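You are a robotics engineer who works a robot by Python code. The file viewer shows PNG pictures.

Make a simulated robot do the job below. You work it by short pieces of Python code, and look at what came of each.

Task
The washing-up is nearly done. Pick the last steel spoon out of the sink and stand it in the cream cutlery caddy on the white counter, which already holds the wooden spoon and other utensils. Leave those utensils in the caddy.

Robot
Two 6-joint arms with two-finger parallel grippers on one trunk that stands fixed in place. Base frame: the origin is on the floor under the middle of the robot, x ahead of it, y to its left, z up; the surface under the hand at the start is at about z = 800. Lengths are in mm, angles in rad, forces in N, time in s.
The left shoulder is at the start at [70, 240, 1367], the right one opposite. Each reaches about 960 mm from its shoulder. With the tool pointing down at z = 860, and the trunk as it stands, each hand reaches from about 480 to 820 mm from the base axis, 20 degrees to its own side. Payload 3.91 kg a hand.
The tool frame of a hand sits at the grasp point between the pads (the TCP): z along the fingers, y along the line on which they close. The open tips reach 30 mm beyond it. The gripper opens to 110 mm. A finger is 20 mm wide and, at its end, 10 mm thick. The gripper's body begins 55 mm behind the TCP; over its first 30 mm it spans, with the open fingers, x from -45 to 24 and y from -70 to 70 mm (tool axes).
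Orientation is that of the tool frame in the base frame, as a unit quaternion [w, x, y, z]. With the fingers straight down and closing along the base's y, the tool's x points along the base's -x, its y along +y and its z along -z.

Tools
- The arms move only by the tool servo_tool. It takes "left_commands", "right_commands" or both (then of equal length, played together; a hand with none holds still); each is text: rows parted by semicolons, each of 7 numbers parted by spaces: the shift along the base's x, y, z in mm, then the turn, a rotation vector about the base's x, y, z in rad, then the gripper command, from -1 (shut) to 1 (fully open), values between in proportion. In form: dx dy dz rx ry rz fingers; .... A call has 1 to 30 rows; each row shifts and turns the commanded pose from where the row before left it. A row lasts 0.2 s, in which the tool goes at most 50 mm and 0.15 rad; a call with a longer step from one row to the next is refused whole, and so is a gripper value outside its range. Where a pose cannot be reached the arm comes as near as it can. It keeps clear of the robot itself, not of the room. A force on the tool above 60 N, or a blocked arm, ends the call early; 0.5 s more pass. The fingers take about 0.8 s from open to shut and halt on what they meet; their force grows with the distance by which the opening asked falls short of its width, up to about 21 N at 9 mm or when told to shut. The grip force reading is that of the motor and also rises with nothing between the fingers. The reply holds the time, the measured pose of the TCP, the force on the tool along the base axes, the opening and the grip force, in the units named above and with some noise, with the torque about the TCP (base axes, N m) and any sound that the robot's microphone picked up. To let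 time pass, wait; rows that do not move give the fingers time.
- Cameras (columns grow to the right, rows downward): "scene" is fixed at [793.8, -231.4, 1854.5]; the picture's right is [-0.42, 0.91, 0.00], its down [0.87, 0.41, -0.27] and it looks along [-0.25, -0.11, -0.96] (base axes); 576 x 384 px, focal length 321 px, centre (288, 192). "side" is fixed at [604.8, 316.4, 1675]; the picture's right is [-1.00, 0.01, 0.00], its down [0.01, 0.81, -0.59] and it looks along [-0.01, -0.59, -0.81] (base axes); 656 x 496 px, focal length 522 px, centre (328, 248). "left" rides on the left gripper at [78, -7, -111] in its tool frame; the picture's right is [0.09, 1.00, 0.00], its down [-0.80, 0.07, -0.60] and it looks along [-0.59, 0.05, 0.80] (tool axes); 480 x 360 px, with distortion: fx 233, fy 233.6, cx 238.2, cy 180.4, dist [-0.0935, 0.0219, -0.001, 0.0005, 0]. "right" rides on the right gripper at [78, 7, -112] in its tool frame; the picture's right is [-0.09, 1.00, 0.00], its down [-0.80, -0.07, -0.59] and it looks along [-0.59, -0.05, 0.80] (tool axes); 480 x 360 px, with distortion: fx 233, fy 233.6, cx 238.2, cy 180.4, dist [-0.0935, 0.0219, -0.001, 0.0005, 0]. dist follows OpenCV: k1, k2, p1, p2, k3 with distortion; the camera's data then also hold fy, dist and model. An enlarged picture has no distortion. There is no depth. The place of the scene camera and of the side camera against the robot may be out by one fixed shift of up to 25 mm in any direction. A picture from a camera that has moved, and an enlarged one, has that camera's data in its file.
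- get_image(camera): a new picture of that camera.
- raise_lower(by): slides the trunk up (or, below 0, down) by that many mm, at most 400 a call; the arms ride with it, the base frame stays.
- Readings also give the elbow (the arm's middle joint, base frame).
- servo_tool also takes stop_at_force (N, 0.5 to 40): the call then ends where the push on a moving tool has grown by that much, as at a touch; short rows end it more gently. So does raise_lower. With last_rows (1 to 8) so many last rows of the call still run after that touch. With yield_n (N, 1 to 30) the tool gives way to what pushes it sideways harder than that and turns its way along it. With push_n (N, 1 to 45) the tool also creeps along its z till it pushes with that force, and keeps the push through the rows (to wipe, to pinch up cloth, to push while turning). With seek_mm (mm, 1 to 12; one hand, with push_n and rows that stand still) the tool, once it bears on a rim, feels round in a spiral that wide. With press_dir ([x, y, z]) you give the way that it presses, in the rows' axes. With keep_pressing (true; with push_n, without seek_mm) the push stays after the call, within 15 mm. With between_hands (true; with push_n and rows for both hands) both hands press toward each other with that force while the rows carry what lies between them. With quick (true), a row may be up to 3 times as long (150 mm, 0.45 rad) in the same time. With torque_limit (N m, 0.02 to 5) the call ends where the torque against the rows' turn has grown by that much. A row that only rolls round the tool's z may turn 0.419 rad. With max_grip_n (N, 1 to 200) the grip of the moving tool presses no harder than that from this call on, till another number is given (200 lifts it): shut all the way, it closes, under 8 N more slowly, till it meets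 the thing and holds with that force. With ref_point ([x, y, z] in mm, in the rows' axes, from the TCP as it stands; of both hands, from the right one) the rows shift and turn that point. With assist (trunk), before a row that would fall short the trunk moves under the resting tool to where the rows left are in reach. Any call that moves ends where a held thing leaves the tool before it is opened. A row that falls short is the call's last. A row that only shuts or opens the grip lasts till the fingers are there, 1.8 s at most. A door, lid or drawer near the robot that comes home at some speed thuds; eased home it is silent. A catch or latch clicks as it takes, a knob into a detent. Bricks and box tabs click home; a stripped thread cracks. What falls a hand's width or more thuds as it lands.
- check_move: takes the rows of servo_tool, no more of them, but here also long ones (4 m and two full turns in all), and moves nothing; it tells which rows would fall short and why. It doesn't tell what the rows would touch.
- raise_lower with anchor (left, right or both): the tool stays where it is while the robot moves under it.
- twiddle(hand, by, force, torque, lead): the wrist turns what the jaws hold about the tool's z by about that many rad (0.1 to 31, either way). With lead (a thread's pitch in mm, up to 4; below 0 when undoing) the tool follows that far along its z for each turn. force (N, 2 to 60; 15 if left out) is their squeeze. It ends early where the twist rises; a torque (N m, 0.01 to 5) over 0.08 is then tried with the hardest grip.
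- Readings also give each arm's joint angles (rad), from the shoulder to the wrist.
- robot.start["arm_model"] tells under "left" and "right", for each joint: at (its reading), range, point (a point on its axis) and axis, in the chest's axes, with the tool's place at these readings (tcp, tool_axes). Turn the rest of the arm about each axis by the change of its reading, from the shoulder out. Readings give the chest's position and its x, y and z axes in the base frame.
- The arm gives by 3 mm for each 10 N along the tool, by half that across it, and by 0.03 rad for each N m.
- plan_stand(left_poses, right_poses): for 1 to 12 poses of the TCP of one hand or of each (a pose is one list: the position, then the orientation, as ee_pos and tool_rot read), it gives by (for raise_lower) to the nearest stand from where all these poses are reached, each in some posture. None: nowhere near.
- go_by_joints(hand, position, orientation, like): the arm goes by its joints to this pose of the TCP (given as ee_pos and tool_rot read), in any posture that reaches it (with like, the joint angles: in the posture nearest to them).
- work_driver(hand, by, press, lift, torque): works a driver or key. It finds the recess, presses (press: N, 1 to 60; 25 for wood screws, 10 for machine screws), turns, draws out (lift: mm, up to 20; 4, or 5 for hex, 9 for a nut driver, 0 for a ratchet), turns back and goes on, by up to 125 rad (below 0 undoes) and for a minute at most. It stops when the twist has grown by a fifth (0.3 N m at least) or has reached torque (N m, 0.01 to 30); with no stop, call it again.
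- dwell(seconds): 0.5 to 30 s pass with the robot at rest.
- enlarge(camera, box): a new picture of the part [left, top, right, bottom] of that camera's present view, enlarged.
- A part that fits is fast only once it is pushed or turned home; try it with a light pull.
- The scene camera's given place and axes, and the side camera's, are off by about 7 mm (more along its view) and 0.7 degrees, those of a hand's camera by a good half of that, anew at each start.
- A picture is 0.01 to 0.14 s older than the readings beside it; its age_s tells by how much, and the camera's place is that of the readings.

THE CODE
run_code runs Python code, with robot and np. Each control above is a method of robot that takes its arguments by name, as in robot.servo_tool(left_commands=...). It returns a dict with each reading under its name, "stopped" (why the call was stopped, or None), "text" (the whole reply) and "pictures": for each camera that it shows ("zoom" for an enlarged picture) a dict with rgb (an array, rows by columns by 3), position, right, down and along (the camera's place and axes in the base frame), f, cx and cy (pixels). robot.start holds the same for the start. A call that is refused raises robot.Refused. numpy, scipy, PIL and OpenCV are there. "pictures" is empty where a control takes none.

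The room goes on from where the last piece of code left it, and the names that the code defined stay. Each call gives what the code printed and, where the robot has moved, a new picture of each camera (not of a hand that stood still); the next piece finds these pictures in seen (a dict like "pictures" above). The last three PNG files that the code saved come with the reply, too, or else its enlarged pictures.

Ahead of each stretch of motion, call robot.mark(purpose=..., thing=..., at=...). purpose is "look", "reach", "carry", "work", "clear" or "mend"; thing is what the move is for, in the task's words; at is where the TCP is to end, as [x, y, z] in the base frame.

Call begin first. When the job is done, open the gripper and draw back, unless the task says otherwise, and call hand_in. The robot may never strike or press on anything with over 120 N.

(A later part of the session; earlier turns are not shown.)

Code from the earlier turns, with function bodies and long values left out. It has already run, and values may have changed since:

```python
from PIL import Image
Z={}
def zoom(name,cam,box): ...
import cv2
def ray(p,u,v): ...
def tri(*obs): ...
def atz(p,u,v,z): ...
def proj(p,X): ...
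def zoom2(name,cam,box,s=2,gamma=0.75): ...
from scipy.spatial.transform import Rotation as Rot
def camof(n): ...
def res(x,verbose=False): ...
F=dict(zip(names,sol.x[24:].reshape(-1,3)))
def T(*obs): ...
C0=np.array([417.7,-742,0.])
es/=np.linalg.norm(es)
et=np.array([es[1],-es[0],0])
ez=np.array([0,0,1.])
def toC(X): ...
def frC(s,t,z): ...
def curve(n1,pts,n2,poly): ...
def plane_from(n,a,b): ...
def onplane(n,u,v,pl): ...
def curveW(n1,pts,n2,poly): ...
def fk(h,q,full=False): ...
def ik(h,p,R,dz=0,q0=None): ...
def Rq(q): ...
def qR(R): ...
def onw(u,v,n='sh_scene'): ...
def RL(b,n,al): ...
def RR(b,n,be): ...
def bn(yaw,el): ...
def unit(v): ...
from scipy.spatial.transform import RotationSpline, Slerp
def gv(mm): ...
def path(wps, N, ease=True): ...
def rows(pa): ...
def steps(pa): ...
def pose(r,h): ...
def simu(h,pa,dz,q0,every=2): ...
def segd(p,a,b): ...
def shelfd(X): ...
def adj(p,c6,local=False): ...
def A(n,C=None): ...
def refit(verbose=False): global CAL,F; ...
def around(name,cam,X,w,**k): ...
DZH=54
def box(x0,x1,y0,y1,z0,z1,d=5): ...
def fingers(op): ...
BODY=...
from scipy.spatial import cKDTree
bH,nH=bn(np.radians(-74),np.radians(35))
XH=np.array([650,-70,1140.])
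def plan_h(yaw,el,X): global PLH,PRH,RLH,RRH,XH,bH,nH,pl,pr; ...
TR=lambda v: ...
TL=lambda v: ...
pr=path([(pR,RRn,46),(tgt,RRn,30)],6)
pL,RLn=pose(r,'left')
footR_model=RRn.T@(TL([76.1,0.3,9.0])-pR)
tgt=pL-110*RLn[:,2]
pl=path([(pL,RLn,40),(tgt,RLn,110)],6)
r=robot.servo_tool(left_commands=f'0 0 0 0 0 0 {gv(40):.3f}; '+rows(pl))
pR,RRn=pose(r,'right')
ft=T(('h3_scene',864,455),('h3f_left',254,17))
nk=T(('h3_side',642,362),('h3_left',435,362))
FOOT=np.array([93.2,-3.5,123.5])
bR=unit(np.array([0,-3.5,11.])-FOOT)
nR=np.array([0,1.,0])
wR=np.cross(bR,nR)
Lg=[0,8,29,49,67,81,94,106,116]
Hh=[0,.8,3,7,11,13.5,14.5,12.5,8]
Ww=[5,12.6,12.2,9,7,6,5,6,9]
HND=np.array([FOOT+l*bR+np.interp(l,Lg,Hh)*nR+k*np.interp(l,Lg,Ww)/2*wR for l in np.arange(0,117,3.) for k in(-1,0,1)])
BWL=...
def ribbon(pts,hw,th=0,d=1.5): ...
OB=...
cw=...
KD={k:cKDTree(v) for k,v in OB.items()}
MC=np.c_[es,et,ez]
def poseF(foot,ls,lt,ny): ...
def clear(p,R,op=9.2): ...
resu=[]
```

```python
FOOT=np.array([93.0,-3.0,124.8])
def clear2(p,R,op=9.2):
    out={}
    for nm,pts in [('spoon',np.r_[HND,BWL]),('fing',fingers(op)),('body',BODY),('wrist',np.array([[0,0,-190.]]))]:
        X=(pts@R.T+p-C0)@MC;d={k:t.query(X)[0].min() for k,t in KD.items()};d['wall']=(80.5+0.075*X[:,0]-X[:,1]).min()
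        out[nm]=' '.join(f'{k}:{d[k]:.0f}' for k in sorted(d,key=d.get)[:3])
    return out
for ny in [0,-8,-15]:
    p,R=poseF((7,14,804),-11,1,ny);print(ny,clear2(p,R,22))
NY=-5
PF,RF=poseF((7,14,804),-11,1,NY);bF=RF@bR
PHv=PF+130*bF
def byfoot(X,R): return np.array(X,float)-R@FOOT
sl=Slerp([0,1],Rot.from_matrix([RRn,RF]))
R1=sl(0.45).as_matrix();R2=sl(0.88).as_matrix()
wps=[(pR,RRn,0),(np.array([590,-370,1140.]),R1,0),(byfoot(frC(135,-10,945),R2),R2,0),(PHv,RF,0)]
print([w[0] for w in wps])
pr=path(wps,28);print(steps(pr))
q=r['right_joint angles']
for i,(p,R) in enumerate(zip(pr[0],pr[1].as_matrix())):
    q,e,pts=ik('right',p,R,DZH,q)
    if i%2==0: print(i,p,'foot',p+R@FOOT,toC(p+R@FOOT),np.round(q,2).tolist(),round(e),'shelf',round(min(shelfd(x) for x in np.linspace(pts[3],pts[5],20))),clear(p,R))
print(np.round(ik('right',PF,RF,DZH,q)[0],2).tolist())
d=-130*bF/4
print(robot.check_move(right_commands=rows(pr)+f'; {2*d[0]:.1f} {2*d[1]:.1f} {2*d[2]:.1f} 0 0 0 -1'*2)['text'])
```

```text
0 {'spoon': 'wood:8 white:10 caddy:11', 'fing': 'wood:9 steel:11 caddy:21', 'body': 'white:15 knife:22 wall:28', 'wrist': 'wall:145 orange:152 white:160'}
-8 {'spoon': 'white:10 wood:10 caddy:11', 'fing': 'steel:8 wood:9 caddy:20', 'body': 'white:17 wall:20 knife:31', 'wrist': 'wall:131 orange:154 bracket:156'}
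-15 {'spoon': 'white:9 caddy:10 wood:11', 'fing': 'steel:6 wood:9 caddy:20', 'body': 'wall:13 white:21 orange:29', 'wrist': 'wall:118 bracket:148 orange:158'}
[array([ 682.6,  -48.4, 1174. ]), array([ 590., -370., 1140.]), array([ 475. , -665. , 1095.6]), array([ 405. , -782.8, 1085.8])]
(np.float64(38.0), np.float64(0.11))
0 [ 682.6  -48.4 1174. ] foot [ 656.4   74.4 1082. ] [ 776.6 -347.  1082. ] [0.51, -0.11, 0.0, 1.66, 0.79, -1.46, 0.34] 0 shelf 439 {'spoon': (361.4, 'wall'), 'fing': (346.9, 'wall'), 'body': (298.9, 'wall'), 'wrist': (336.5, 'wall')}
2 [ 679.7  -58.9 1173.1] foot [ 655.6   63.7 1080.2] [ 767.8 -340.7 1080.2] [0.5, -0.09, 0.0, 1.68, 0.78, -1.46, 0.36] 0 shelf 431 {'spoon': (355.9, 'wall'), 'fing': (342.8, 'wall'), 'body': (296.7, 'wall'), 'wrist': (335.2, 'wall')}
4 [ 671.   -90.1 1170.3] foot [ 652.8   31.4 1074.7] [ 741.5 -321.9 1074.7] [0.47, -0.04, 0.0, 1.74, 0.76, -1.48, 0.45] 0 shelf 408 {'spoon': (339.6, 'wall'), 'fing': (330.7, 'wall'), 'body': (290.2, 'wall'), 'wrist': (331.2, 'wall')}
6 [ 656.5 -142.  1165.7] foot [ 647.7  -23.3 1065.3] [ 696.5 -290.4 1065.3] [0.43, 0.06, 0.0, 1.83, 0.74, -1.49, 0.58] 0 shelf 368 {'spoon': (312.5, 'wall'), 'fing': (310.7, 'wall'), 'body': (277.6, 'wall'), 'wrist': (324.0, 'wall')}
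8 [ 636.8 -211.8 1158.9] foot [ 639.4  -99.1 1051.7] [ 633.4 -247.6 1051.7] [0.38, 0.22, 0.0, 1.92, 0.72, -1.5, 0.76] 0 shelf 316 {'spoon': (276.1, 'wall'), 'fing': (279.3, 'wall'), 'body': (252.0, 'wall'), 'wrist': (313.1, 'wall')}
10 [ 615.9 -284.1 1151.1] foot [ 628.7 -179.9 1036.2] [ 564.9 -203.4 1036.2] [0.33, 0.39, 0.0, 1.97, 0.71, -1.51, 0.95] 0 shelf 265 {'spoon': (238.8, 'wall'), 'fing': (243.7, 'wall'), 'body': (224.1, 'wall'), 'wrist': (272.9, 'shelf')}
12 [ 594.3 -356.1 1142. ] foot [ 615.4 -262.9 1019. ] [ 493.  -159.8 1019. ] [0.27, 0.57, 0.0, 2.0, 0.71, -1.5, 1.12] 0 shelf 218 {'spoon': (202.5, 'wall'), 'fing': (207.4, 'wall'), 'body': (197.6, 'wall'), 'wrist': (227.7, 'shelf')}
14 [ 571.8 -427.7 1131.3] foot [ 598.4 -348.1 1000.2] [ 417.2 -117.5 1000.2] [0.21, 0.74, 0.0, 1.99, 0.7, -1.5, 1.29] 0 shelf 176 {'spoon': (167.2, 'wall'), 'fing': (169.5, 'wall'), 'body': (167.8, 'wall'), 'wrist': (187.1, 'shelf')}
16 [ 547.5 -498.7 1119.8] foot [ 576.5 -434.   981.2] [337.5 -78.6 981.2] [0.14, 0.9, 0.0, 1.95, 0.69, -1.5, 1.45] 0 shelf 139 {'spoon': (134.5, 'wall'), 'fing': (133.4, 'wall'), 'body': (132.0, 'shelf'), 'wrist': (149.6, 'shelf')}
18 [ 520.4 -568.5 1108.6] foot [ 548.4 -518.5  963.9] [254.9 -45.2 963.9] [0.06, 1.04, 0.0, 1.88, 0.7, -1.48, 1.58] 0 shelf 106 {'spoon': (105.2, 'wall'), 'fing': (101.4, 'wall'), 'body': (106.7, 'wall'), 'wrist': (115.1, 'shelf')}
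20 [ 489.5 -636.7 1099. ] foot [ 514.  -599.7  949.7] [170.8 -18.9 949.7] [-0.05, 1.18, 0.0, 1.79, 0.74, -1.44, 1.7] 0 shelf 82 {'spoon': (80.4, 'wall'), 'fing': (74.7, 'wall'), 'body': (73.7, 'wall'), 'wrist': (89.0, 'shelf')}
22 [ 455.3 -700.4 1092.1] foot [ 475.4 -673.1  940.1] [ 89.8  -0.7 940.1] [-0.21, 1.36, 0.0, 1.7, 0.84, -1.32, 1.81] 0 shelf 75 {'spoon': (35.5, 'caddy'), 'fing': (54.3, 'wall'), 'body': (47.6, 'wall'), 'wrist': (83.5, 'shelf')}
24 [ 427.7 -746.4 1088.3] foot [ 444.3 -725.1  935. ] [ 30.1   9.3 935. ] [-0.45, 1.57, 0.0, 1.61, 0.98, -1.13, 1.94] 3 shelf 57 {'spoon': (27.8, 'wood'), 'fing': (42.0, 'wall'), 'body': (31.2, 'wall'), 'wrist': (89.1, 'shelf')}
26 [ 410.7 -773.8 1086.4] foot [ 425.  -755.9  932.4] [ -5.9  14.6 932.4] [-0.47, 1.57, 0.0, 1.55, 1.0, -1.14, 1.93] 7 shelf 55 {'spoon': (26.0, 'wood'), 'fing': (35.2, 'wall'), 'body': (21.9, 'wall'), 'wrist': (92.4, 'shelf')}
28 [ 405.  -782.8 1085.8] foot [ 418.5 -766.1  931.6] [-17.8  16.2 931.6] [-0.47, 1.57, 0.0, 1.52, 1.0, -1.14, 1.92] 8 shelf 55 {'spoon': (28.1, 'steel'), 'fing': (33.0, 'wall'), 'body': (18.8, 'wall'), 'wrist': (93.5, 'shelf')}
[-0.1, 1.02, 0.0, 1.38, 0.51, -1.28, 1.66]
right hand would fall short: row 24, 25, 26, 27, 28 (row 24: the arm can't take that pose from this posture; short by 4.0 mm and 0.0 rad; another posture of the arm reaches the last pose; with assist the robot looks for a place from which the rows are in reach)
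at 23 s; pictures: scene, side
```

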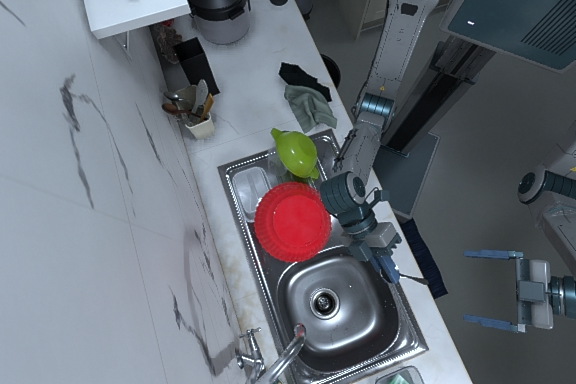

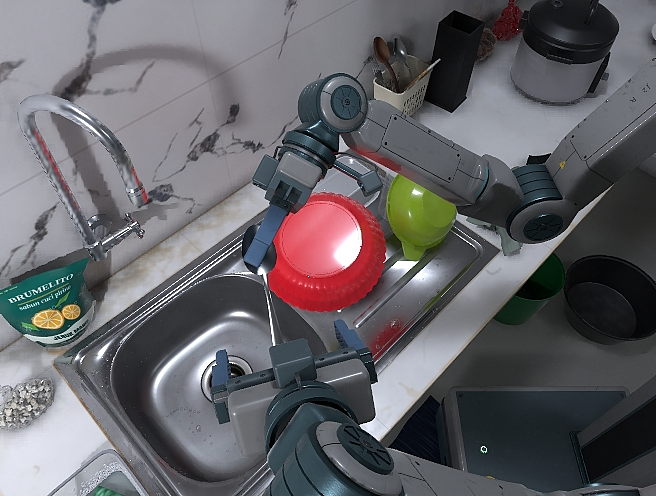

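```python
NY=-7
keys=[((-5,10,924),2,1),((-5,12,895),0,1),((-3,13,865),-4,1),((1,14,835),-8,1),((6,14,804),-10,1)]
KP=[poseF(f,a,b,NY) for f,a,b in keys]
PHv,RHv=KP[0];PF,RF=KP[-1]
sl=Slerp([0,1],Rot.from_matrix([RRn,RHv]))
R1=sl(0.48).as_matrix();R2=sl(0.9).as_matrix()
wps=[(pR,RRn,0),(np.array([598,-360,1135.]),R1,0),(byfoot(frC(125,-8,942),R2),R2,0),(PHv,RHv,0)]
pr=path(wps,27);print(steps(pr))
pd=path([(p,R,0) for p,R in KP],10,ease=False)
q=r['right_joint angles']
for pa,sel in [(pr,range(12,28,2)),(pd,range(11))]:
  for i,(p,R) in enumerate(zip(pa[0],pa[1].as_matrix())):
    q,e,pts=ik('right',p,R,DZH,q)
    if i in sel: print(i,toC(p+R@FOOT),np.round(q,2).tolist(),round(e),'shelf',round(min(shelfd(x) for x in np.linspace(pts[3],pts[5],20))),list(clear2(p,R).values())[:3])
print(robot.check_move(right_commands=rows(pr)+'; '+rows(path([(p,R,0) for p,R in KP],3,ease=False)))['text'])
```

```text
(np.float64(37.1), np.float64(0.12))
12 [ 482.7 -144.3  999.8] [0.33, 0.43, 0.0, 1.99, 0.44, -1.67, 1.07] 0 shelf 253 ['wall:200 shelf:358 orange:392', 'wall:203 shelf:317 orange:373', 'wall:202 shelf:236 orange:336']
14 [ 402.  -101.9  983.4] [0.29, 0.56, 0.0, 1.98, 0.38, -1.73, 1.2] 0 shelf 218 ['wall:164 shelf:307 orange:323', 'wall:164 shelf:270 orange:306', 'wall:171 shelf:195 orange:289']
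16 [317.6 -64.6 968.9] [0.26, 0.67, 0.0, 1.93, 0.33, -1.78, 1.31] 0 shelf 184 ['wall:132 caddy:251 orange:255', 'wall:129 shelf:232 orange:240', 'wall:140 shelf:158 orange:249']
18 [231.5 -34.3 956.3] [0.22, 0.78, 0.0, 1.85, 0.3, -1.81, 1.4] 0 shelf 152 ['wall:103 caddy:165 orange:174', 'wall:98 orange:180 fork:201', 'wall:104 shelf:128 orange:213']
20 [145.8 -12.2 944.8] [0.16, 0.9, 0.0, 1.76, 0.31, -1.8, 1.49] 0 shelf 125 ['wall:80 caddy:81 orange:98', 'wall:73 orange:131 fork:151', 'wall:71 shelf:111 bracket:163']
22 [ 71.6   0.7 934.6] [0.08, 1.0, 0.0, 1.68, 0.35, -1.75, 1.57] 0 shelf 113 ['caddy:27 fork:44 orange:44', 'wall:57 orange:111 wood:113', 'wall:48 shelf:113 bracket:115']
24 [ 22.5   7.  927.8] [0.02, 1.07, 0.0, 1.62, 0.38, -1.71, 1.62] 0 shelf 115 ['wood:23 caddy:38 orange:39', 'wall:47 wood:90 knife:99', 'wall:35 bracket:84 shelf:121']
26 [ -2.    9.7 924.4] [-0.0, 1.1, 0.0, 1.59, 0.39, -1.69, 1.65] 0 shelf 118 ['wood:22 caddy:34 steel:38', 'wall:43 knife:81 wood:84', 'wall:29 bracket:70 shelf:126']
0 [ -5.  10. 924.] [-0.0, 1.1, 0.0, 1.58, 0.4, -1.68, 1.65] 0 shelf 119 ['wood:23 caddy:34 steel:36', 'wall:43 knife:79 wood:83', 'wall:28 bracket:68 shelf:126']
1 [ -4.9  10.9 911.7] [-0.01, 1.09, 0.0, 1.56, 0.39, -1.65, 1.65] 0 shelf 129 ['wood:17 caddy:28 steel:31', 'wall:41 knife:72 wood:73', 'wall:27 bracket:72 knife:121']
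2 [ -5.   11.8 899.5] [-0.02, 1.07, 0.0, 1.54, 0.39, -1.62, 1.65] 0 shelf 138 ['wood:12 caddy:25 steel:29', 'wall:41 wood:64 knife:66', 'wall:26 bracket:77 knife:111']
3 [ -4.8  12.3 887.4] [-0.03, 1.07, 0.0, 1.52, 0.41, -1.58, 1.66] 0 shelf 146 ['wood:8 caddy:23 white:24', 'wall:40 wood:56 knife:61', 'wall:25 bracket:82 knife:100']
4 [ -4.   12.7 875.5] [-0.05, 1.07, 0.0, 1.5, 0.43, -1.54, 1.67] 0 shelf 153 ['wood:5 white:20 caddy:21', 'wall:39 wood:49 knife:58', 'wall:24 bracket:85 knife:87']
5 [ -2.9  13.  863.8] [-0.07, 1.07, 0.0, 1.48, 0.46, -1.49, 1.68] 0 shelf 160 ['wood:3 white:15 caddy:19', 'wall:39 wood:42 knife:53', 'wall:23 knife:75 white:78']
6 [ -1.4  13.5 852. ] [-0.08, 1.07, 0.0, 1.46, 0.48, -1.45, 1.69] 0 shelf 167 ['wood:4 white:11 caddy:17', 'wood:35 wall:38 steel:45', 'wall:22 knife:62 white:66']
7 [  0.3  13.9 840.2] [-0.09, 1.06, 0.0, 1.44, 0.49, -1.41, 1.69] 0 shelf 175 ['wood:5 white:10 caddy:14', 'wood:27 steel:34 wall:37', 'wall:22 knife:50 white:54']
8 [  1.9  14.1 828.3] [-0.08, 1.04, 0.0, 1.41, 0.49, -1.38, 1.69] 0 shelf 184 ['wood:7 white:8 caddy:12', 'wood:21 steel:24 wall:37', 'wall:21 knife:40 white:42']
9 [  3.8  14.1 816.2] [-0.08, 1.02, 0.0, 1.39, 0.48, -1.35, 1.68] 0 shelf 195 ['wood:8 white:8 caddy:12', 'wood:16 steel:17 caddy:33', 'wall:21 white:30 knife:34']
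10 [  6.  14. 804.] [-0.07, 1.0, 0.0, 1.37, 0.47, -1.33, 1.67] 0 shelf 205 ['wood:9 white:9 caddy:11', 'steel:10 wood:15 caddy:21', 'white:17 wall:21 orange:32']
every row is in reach
at 23 s; pictures: scene, side
```

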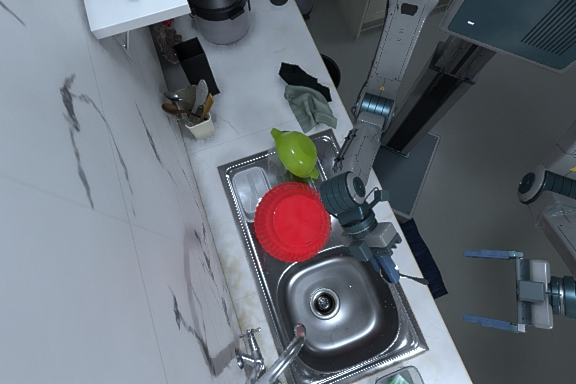

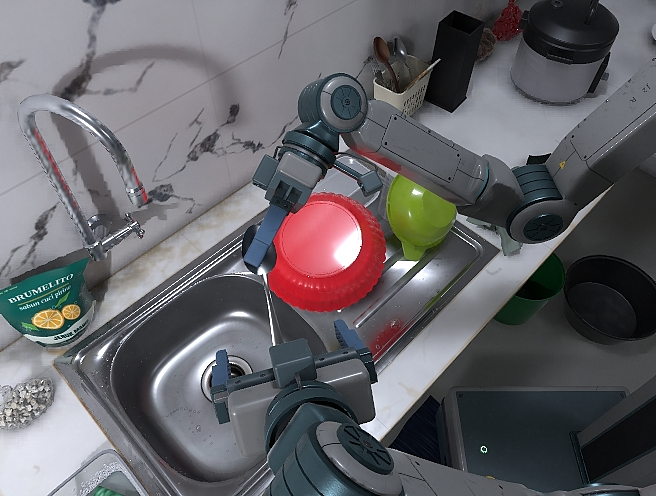

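```python
PHv,RHv=poseF((-9,9,927),2,1,NY)
wps=[(pR,RRn,0),(np.array([598,-360,1135.]),R1,0),(byfoot(frC(125,-8,944),R2),R2,0),(PHv,RHv,0)]
pr=path(wps,27);print(steps(pr))
robot.mark(purpose='carry',thing='steel spoon, into the cream cutlery caddy',at=[float(x) for x in PF.round(1)])
r=robot.servo_tool(right_commands=rows(pr));print(r['text'])
zoom2('i1_scene','scene',[140,60,260,140],gamma=0.65);zoom2('i1_side','side',[330,0,490,125],gamma=0.65);zoom2('i1_right','right',[100,0,380,210],s=2,gamma=0.65)
pR,RRn=pose(r,'right');print(toC(pR+RRn@FOOT),[proj(A(n),pR+RRn@FOOT) for n in['i1_scene','i1_side']])
```

```text
(np.float64(37.3), np.float64(0.121))
clock: 29.8
left_ee_pos: [643.3, 117.8, 1215.1]
left_tool_rot: [0.348, 0.541, 0.718, -0.266]
left_wrist_force: [0.6, -0.6, 0.2]
left_ft_torque: [0.01, -0.03, -0.05]
left_opening: 109.4
left_grip_force: 0.3
left_joint angles: [0.62, 0.061, 0.0, 1.712, 0.969, -1.833, -0.801]
left_elbow: [323.3, 264.8, 1101.7]
right_ee_pos: [428.1, -745.0, 1083.0]
right_tool_rot: [0.222, 0.697, 0.627, -0.27]
right_wrist_force: [0.2, 0.2, -0.5]
right_ft_torque: [-0.01, 0.01, 0.01]
right_opening: 9.1
right_grip_force: 21.2
right_joint angles: [-0.044, 1.138, 0.0, 1.602, 0.433, -1.662, 1.684]
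right_elbow: [82.6, -613.4, 1245.8]
right joints allow a turn about the tool's z of: [1.222, -4.538]
trunk travel left (down, up): [-917.0, 23.0]
chest position: [3.2, -2.1, 1421.1]
chest axes: [[1.0, 0.0, -0.0027], [0.0, 1.0, 0.0016], [0.0027, -0.0016, 1.0]]
[ -9.1   9.9 927.9] [array([445.5, 400.8]), array([606.3, 508.8])]
at 30 s; pictures: scene, right, side, i1_scene.png, i1_side.png, i1_right.png
```

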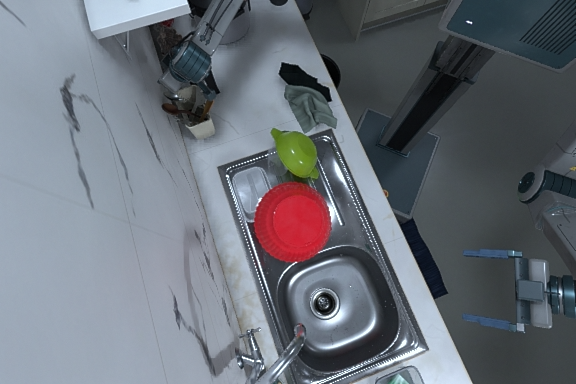

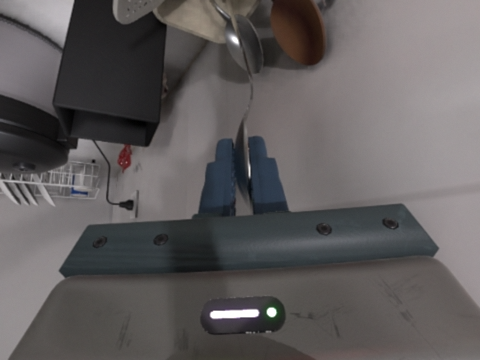

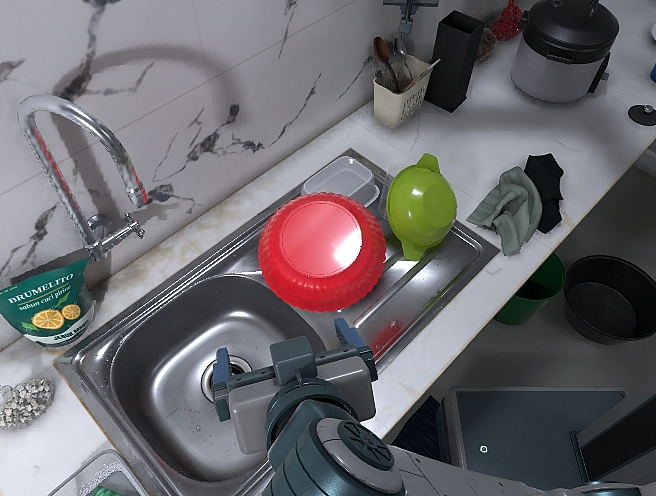

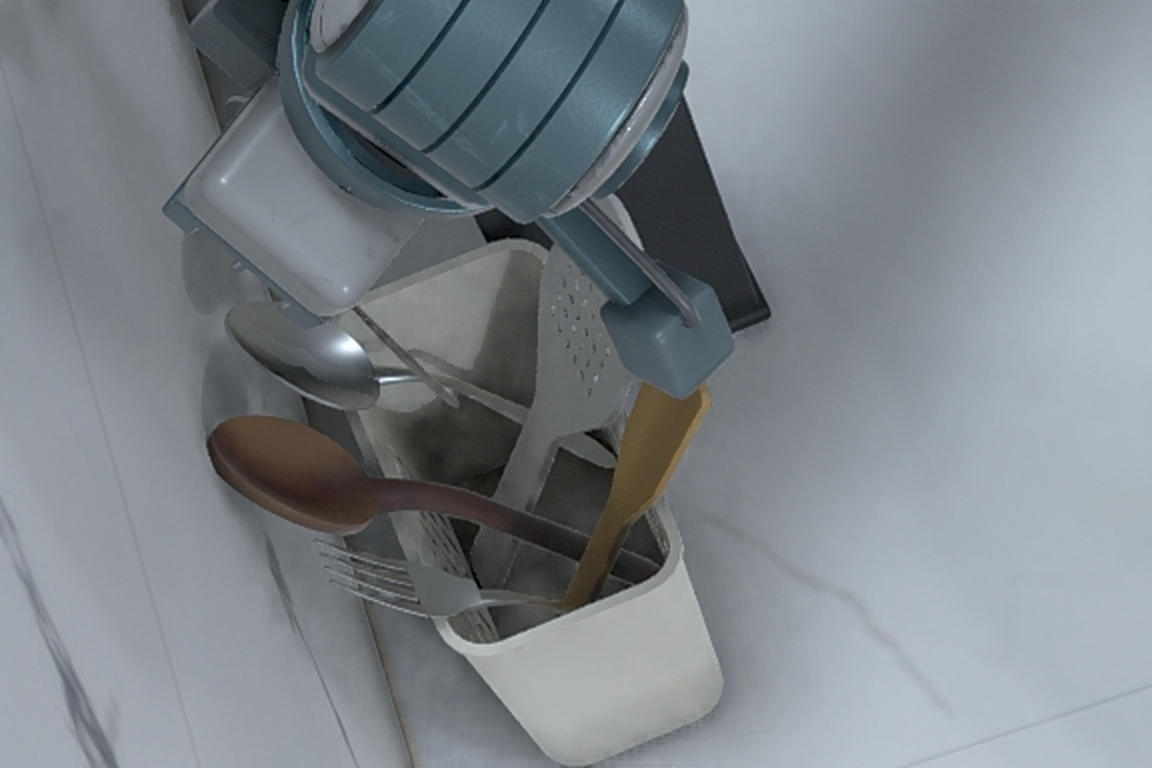

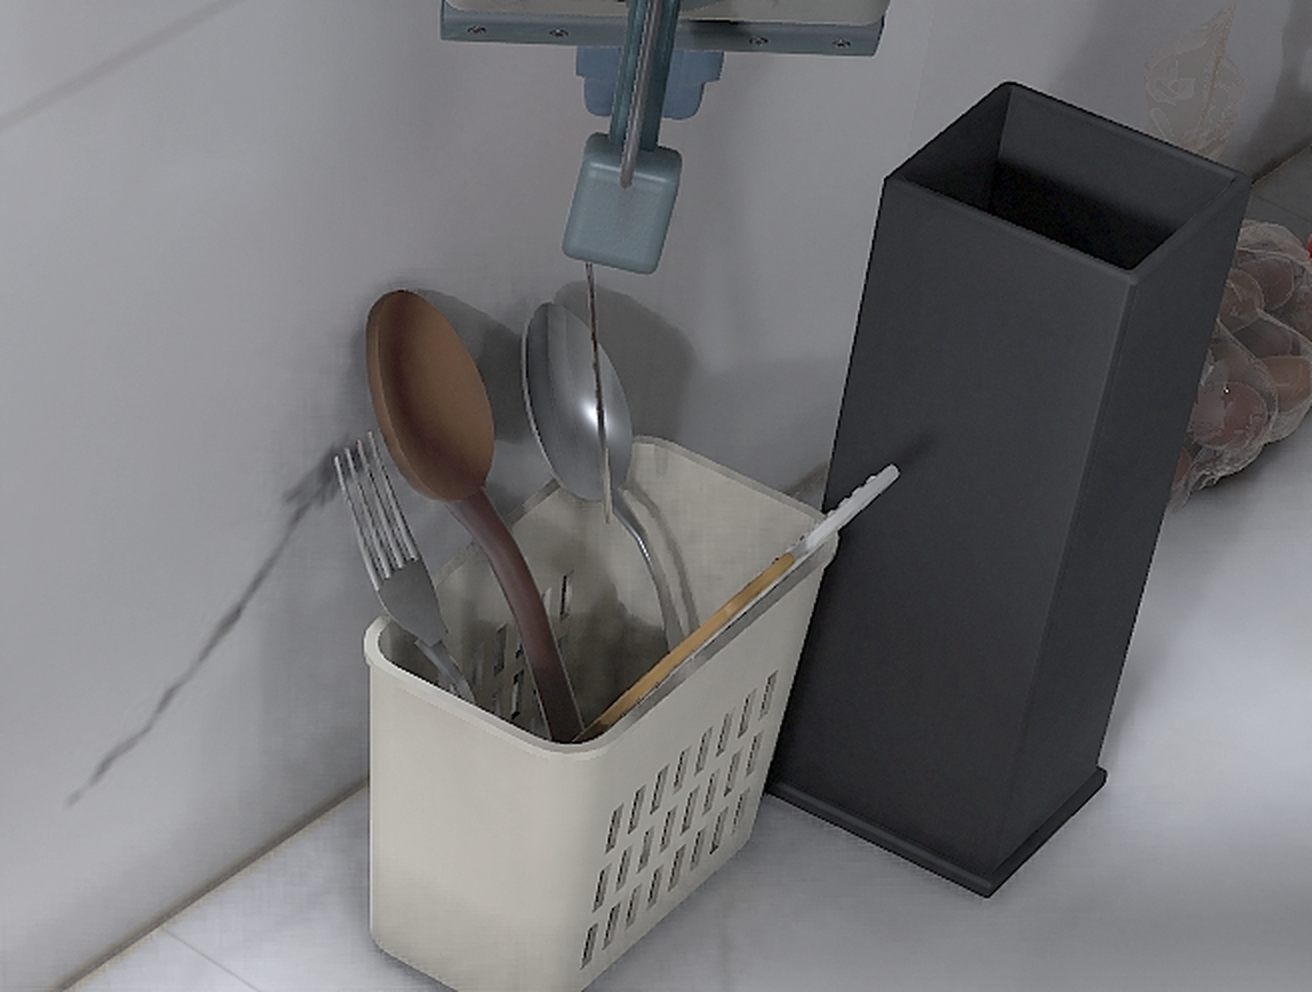

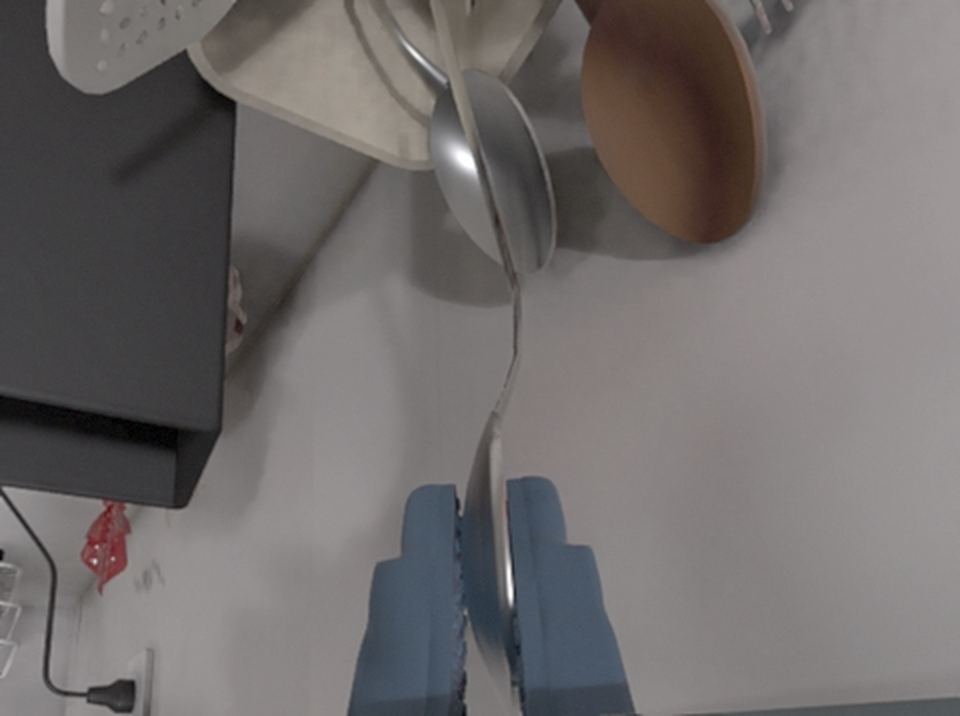

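```python
ft=T(('i1_scene',455,405),('i1_side',608,519));print(toC(ft[0]),ft[1],toC(pR+RRn@FOOT))
for k,o in {'wneck':(('c_scene',350,425),('c_side',418,312)),'sneck':(('c_scene',354,284),('c_side',600,310))}.items():
    print(k,toC(T(*o)[0]),T(*o)[1],toC(F[k]))
print('sneck new view',proj(A('i1_right'),F['sneck']),(450,85))
print('wood tip',[toC(x) if i==0 else x for i,x in enumerate(T(('c_scene',140,362),('c_side',325,48),('c_right',225,682),('i1_right',715,243)))])
print('white tip',[toC(x) if i==0 else x for i,x in enumerate(T(('c_scene',627,42),('c3_side',962,272),('c_right',99,36),('i1_right',80,88)))])
keys=[((-9,11,895),0,1),((-6.5,13,865),-4,1),((-0.5,14,835),-8,1),((6,14,804),-10,1)]
KP=[(pR,RRn)]+[poseF(f,a,b,NY) for f,a,b in keys]
pd=path([(p,R,0) for p,R in KP],10,ease=False)
im=Z['i1_scene']['rgb'].copy()
for k in ['steel','wood','white','orange','fork']:
    for x in OB[k][::12]: cv2.circle(im,tuple(int(a) for a in proj(A('i1_scene'),frC(*x))),1,(0,255,255),-1)
for i,(p,R) in enumerate(zip(pd[0],pd[1].as_matrix())):
    print(i,toC(p+R@FOOT),list(clear2(p,R).values())[:3])
    cv2.circle(im,tuple(int(a) for a in proj(A('i1_scene'),p+R@FOOT)),4,(255,0,0),-1)
Image.fromarray(im).save('ov.png')
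```

```text
[ -7.2   7.6 926.6] [0. 0.] [ -9.1   9.9 927.9]
wneck [ 15.7  42.9 930. ] [0.2 0.2] [ 15.5  43.  930.1]
sneck [-43.   29.3 905.2] [0.9 0.9] [-42.6  29.3 905.9]
sneck new view [444.7  77.9] (450, 85)
wood tip [array([ 10.8,  79.1, 981.5]), array([0.6, 0.5, 1.6, 2.5])]
white tip [array([-42.1, -65. , 959. ]), array([0.9, 0.5, 0.3, 1.3])]
0 [ -9.1   9.9 927.9] ['wood:27 steel:36 caddy:36', 'wall:43 knife:77 wood:87', 'wall:29 bracket:65 shelf:123']
1 [ -8.9  10.2 915.2] ['wood:21 caddy:30 steel:30', 'wall:42 knife:70 wood:77', 'wall:28 bracket:69 knife:121']
2 [ -9.   10.7 902.6] ['wood:17 caddy:26 steel:27', 'wall:41 knife:64 wood:67', 'wall:27 bracket:75 knife:111']
3 [ -8.9  11.3 890.2] ['wood:13 white:24 caddy:24', 'wall:40 knife:58 wood:59', 'wall:26 bracket:80 knife:100']
4 [ -8.1  12.1 877.9] ['wood:9 white:19 caddy:22', 'wall:39 wood:51 knife:55', 'wall:24 bracket:83 knife:87']
5 [ -6.6  13.  865.7] ['wood:7 white:14 caddy:19', 'wall:38 wood:43 knife:51', 'wall:23 knife:74 white:80']
6 [ -4.4  13.5 853.5] ['wood:6 white:11 caddy:17', 'wood:36 wall:38 steel:45', 'wall:22 knife:62 white:67']
7 [ -1.8  13.9 841.2] ['wood:6 white:8 caddy:15', 'wood:28 steel:34 wall:37', 'wall:22 knife:49 white:55']
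8 [  0.7  14.1 828.9] ['white:7 wood:8 caddy:13', 'wood:22 steel:25 wall:37', 'wall:21 knife:39 white:42']
9 [  3.2  14.1 816.4] ['white:8 wood:8 caddy:12', 'wood:16 steel:17 caddy:33', 'wall:21 white:30 knife:33']
10 [  6.  14. 804.] ['wood:9 white:9 caddy:11', 'steel:10 wood:15 caddy:21', 'white:17 wall:21 orange:32']
at 30 s; pictures: ov.png
```

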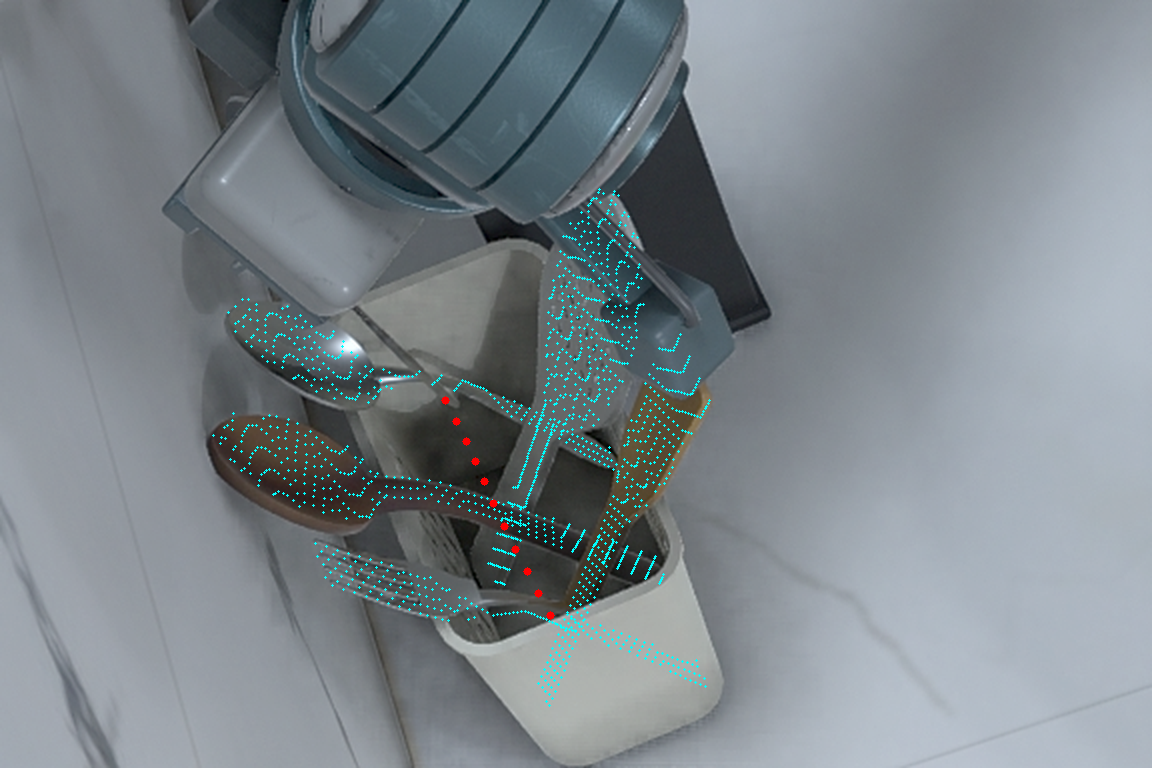

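```python
COR=np.array([-1,1.5,1.])
keys=[((-9,11,895),0,1),((-6.5,13,865),-4,1),((-0.5,14,835),-8,1),((3,14,818),-9.3,1)]
KP=[(pR,RRn)]+[poseF(np.array(f)+COR,a,b,NY) for f,a,b in keys]
pd=path([(p,R,0) for p,R in KP],11);print(steps(pd))
r=robot.servo_tool(right_commands=rows(pd));print(r['text'])
zoom2('i2_scene','scene',[145,70,250,140],gamma=0.6);zoom2('i2_side','side',[340,15,480,130],gamma=0.65);zoom2('i2_right','right',[60,0,420,230],s=3,gamma=0.65)
pR,RRn=pose(r,'right');print(toC(pR+RRn@FOOT))
```

```text
(np.float64(13.6), np.float64(0.034))
clock: 32.4
left_ee_pos: [643.3, 117.8, 1215.2]
left_tool_rot: [0.348, 0.541, 0.718, -0.266]
left_wrist_force: [-0.2, 0.4, 0.0]
left_ft_torque: [-0.04, -0.01, 0.01]
left_opening: 109.4
left_grip_force: 0.0
left_joint angles: [0.62, 0.061, 0.0, 1.71, 0.969, -1.833, -0.801]
left_elbow: [323.3, 264.8, 1101.7]
right_ee_pos: [420.5, -764.8, 971.5]
right_tool_rot: [0.202, 0.731, 0.626, -0.182]
right_wrist_force: [0.0, -0.2, 0.3]
right_ft_torque: [-0.01, 0.0, -0.03]
right_opening: 9.1
right_grip_force: 21.5
right_joint angles: [-0.075, 1.023, 0.0, 1.388, 0.482, -1.358, 1.679]
right_elbow: [73.3, -590.3, 1205.3]
right joints allow a turn about the tool's z of: [1.222, -4.538]
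trunk travel left (down, up): [-917.0, 23.0]
chest position: [3.1, -2.2, 1421.1]
chest axes: [[1.0, 0.0, -0.0026], [0.0, 1.0, 0.0017], [0.0026, -0.0017, 1.0]]
[  0.7  15.4 816.7]
at 32 s; pictures: scene, right, side, i2_scene.png, i2_side.png, i2_right.png
```

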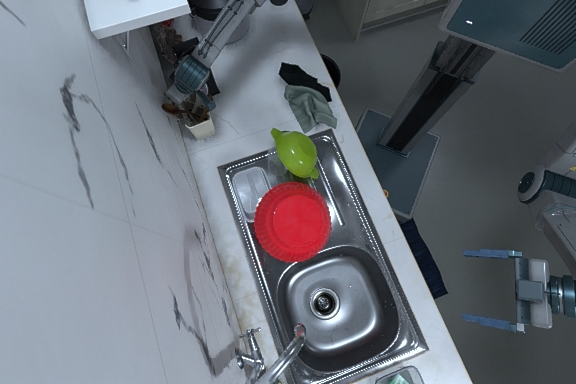

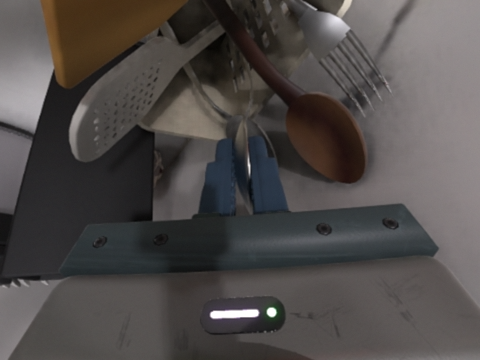

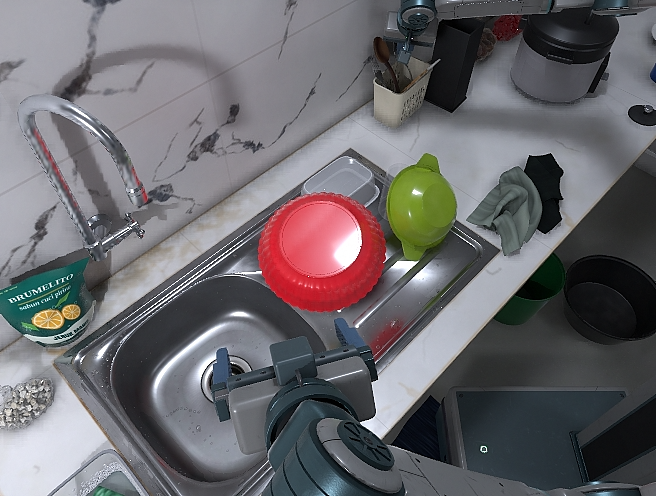

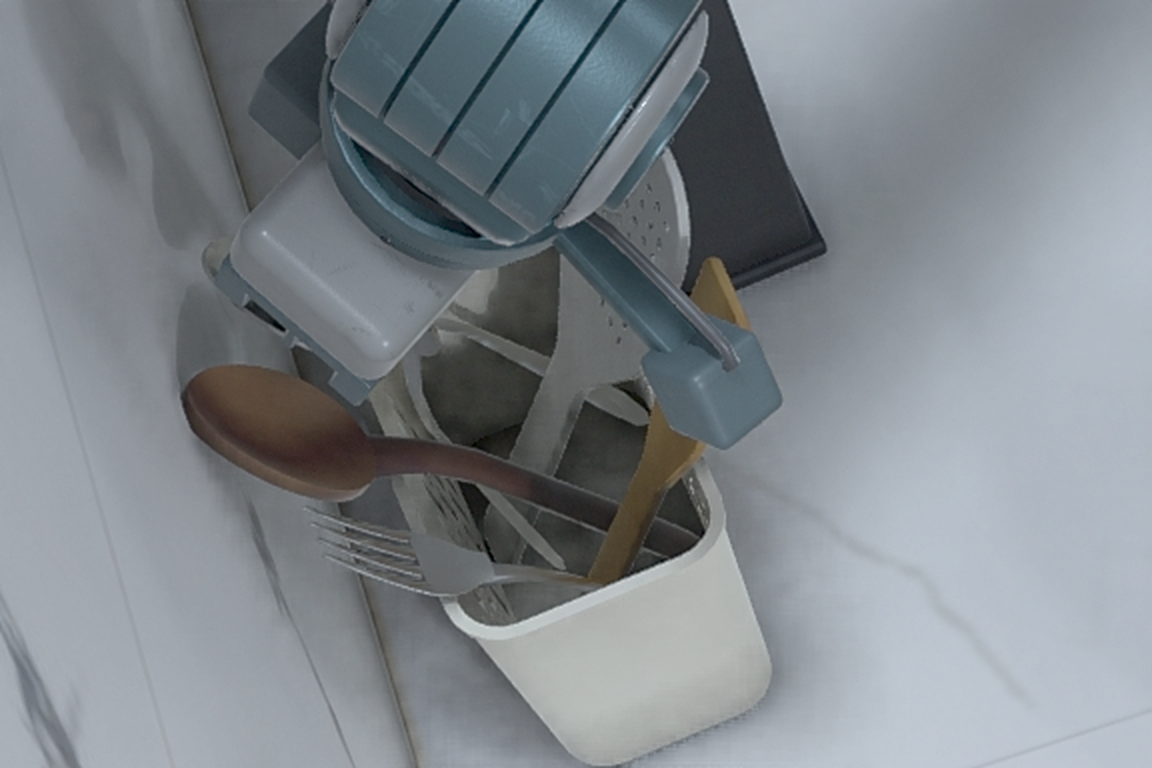

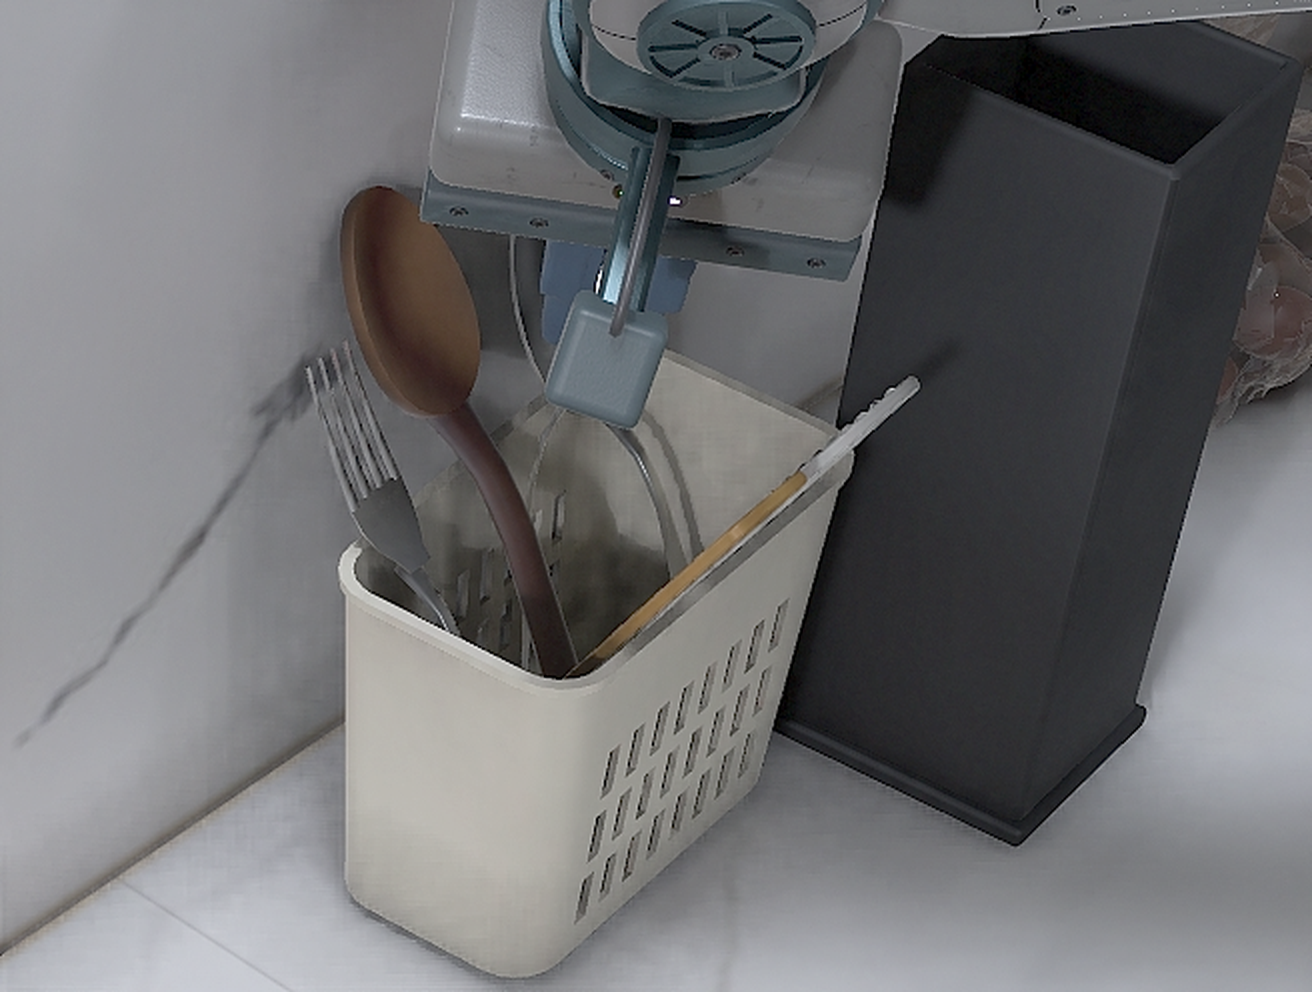

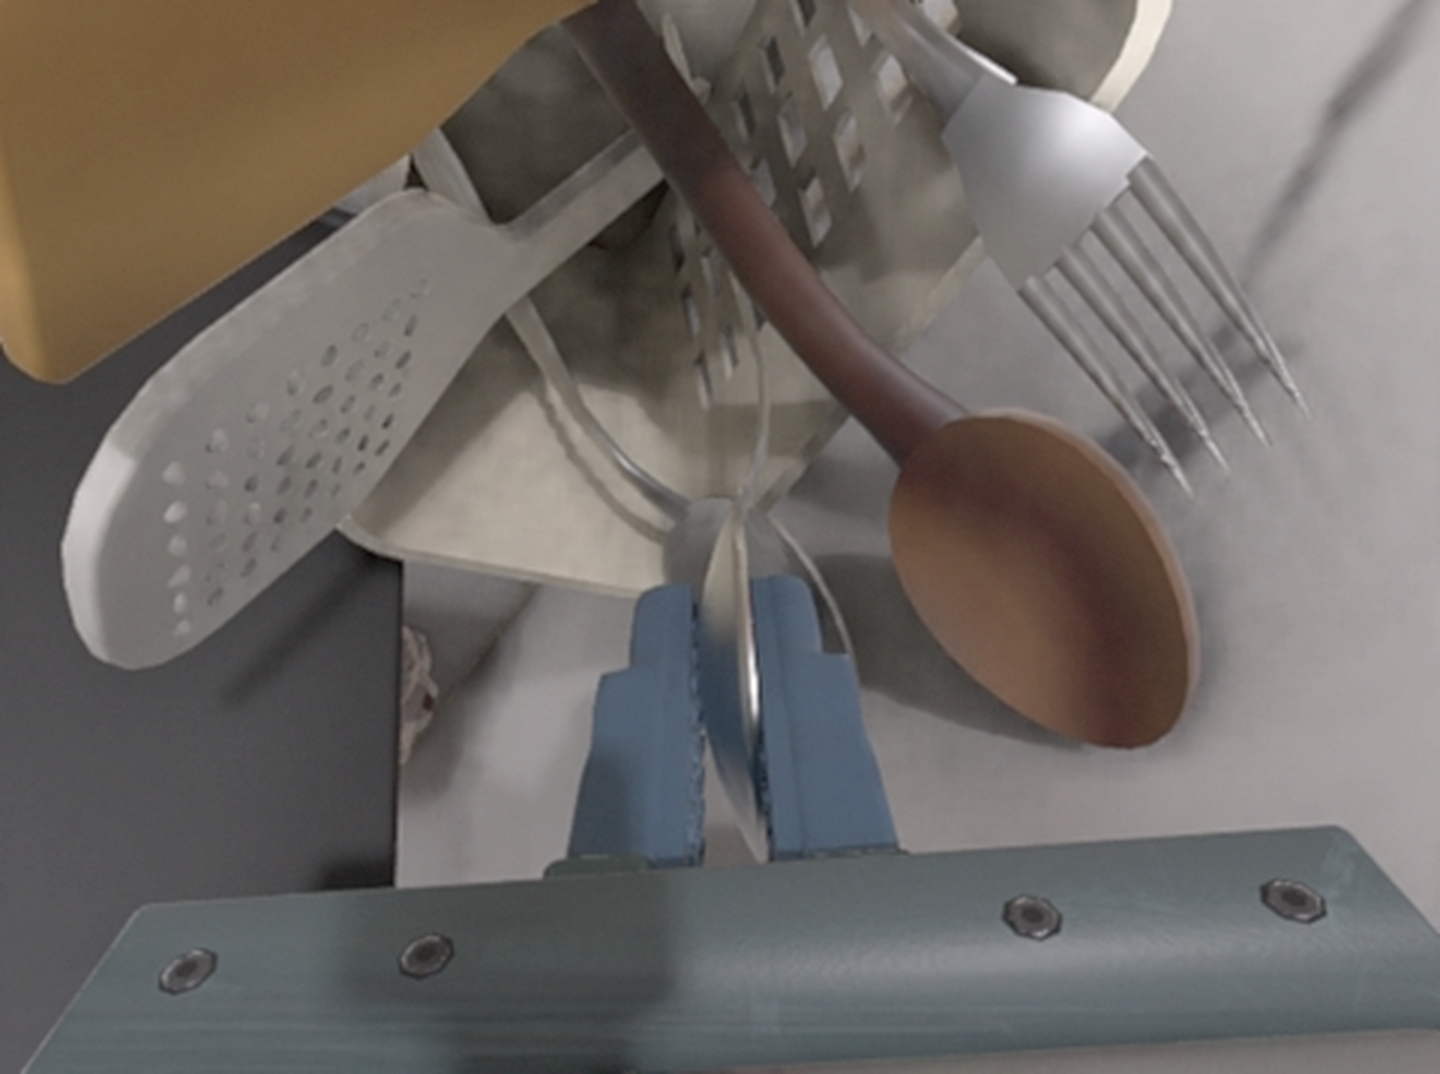

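```python
d=(3.5*es-16.5*ez)/6
print(clear2(pR+6*d,RRn,22))
r=robot.servo_tool(right_commands='; '.join([f'{d[0]:.2f} {d[1]:.2f} {d[2]:.2f} 0 0 0 -1']*6),stop_at_force=2.0);print(r['stopped']);print(r['text'])
zoom2('i3_scene','scene',[145,70,250,140],gamma=0.6);zoom2('i3_right','right',[60,0,420,230],s=3,gamma=0.65)
pR,RRn=pose(r,'right');print(toC(pR+RRn@FOOT))
```

```text
{'spoon': 'white:8 caddy:9 wood:10', 'fing': 'steel:7 wood:7 caddy:17', 'body': 'white:14 wall:19 orange:30', 'wrist': 'wall:131 orange:149 bracket:161'}
stopped in row 6 (right hand): the force on the tool changed by as much as was asked; the commanded pose now lies on the row's line, as far along as the tool got
clock: 34.3
left_ee_pos: [643.5, 117.3, 1215.0]
left_tool_rot: [0.348, 0.541, 0.718, -0.266]
left_wrist_force: [-0.4, -0.3, 0.4]
left_ft_torque: [-0.03, 0.0, 0.01]
left_opening: 109.4
left_grip_force: 0.1
left_joint angles: [0.62, 0.061, 0.0, 1.71, 0.969, -1.833, -0.801]
left_elbow: [323.3, 264.8, 1101.7]
right_ee_pos: [422.9, -760.9, 959.0]
right_tool_rot: [0.2, 0.732, 0.626, -0.182]
right_wrist_force: [-0.1, 0.0, 1.2]
right_ft_torque: [0.01, 0.0, -0.02]
right_opening: 9.1
right_grip_force: 21.1
right_joint angles: [-0.056, 0.988, 0.0, 1.363, 0.45, -1.349, 1.663]
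right_elbow: [75.3, -582.0, 1194.2]
right joints allow a turn about the tool's z of: [1.222, -4.538]
trunk travel left (down, up): [-916.0, 24.0]
chest position: [3.2, -2.4, 1421.1]
chest axes: [[1.0, 0.0, -0.0027], [0.0, 1.0, 0.0018], [0.0027, -0.0018, 1.0]]
stopped in row 6 (right hand): the force on the tool changed by as much as was asked; the commanded pose now lies on the row's line, as far along as the tool got
[  5.4  14.1 804.2]
at 34 s; pictures: scene, right, side, i3_scene.png, i3_right.png
```

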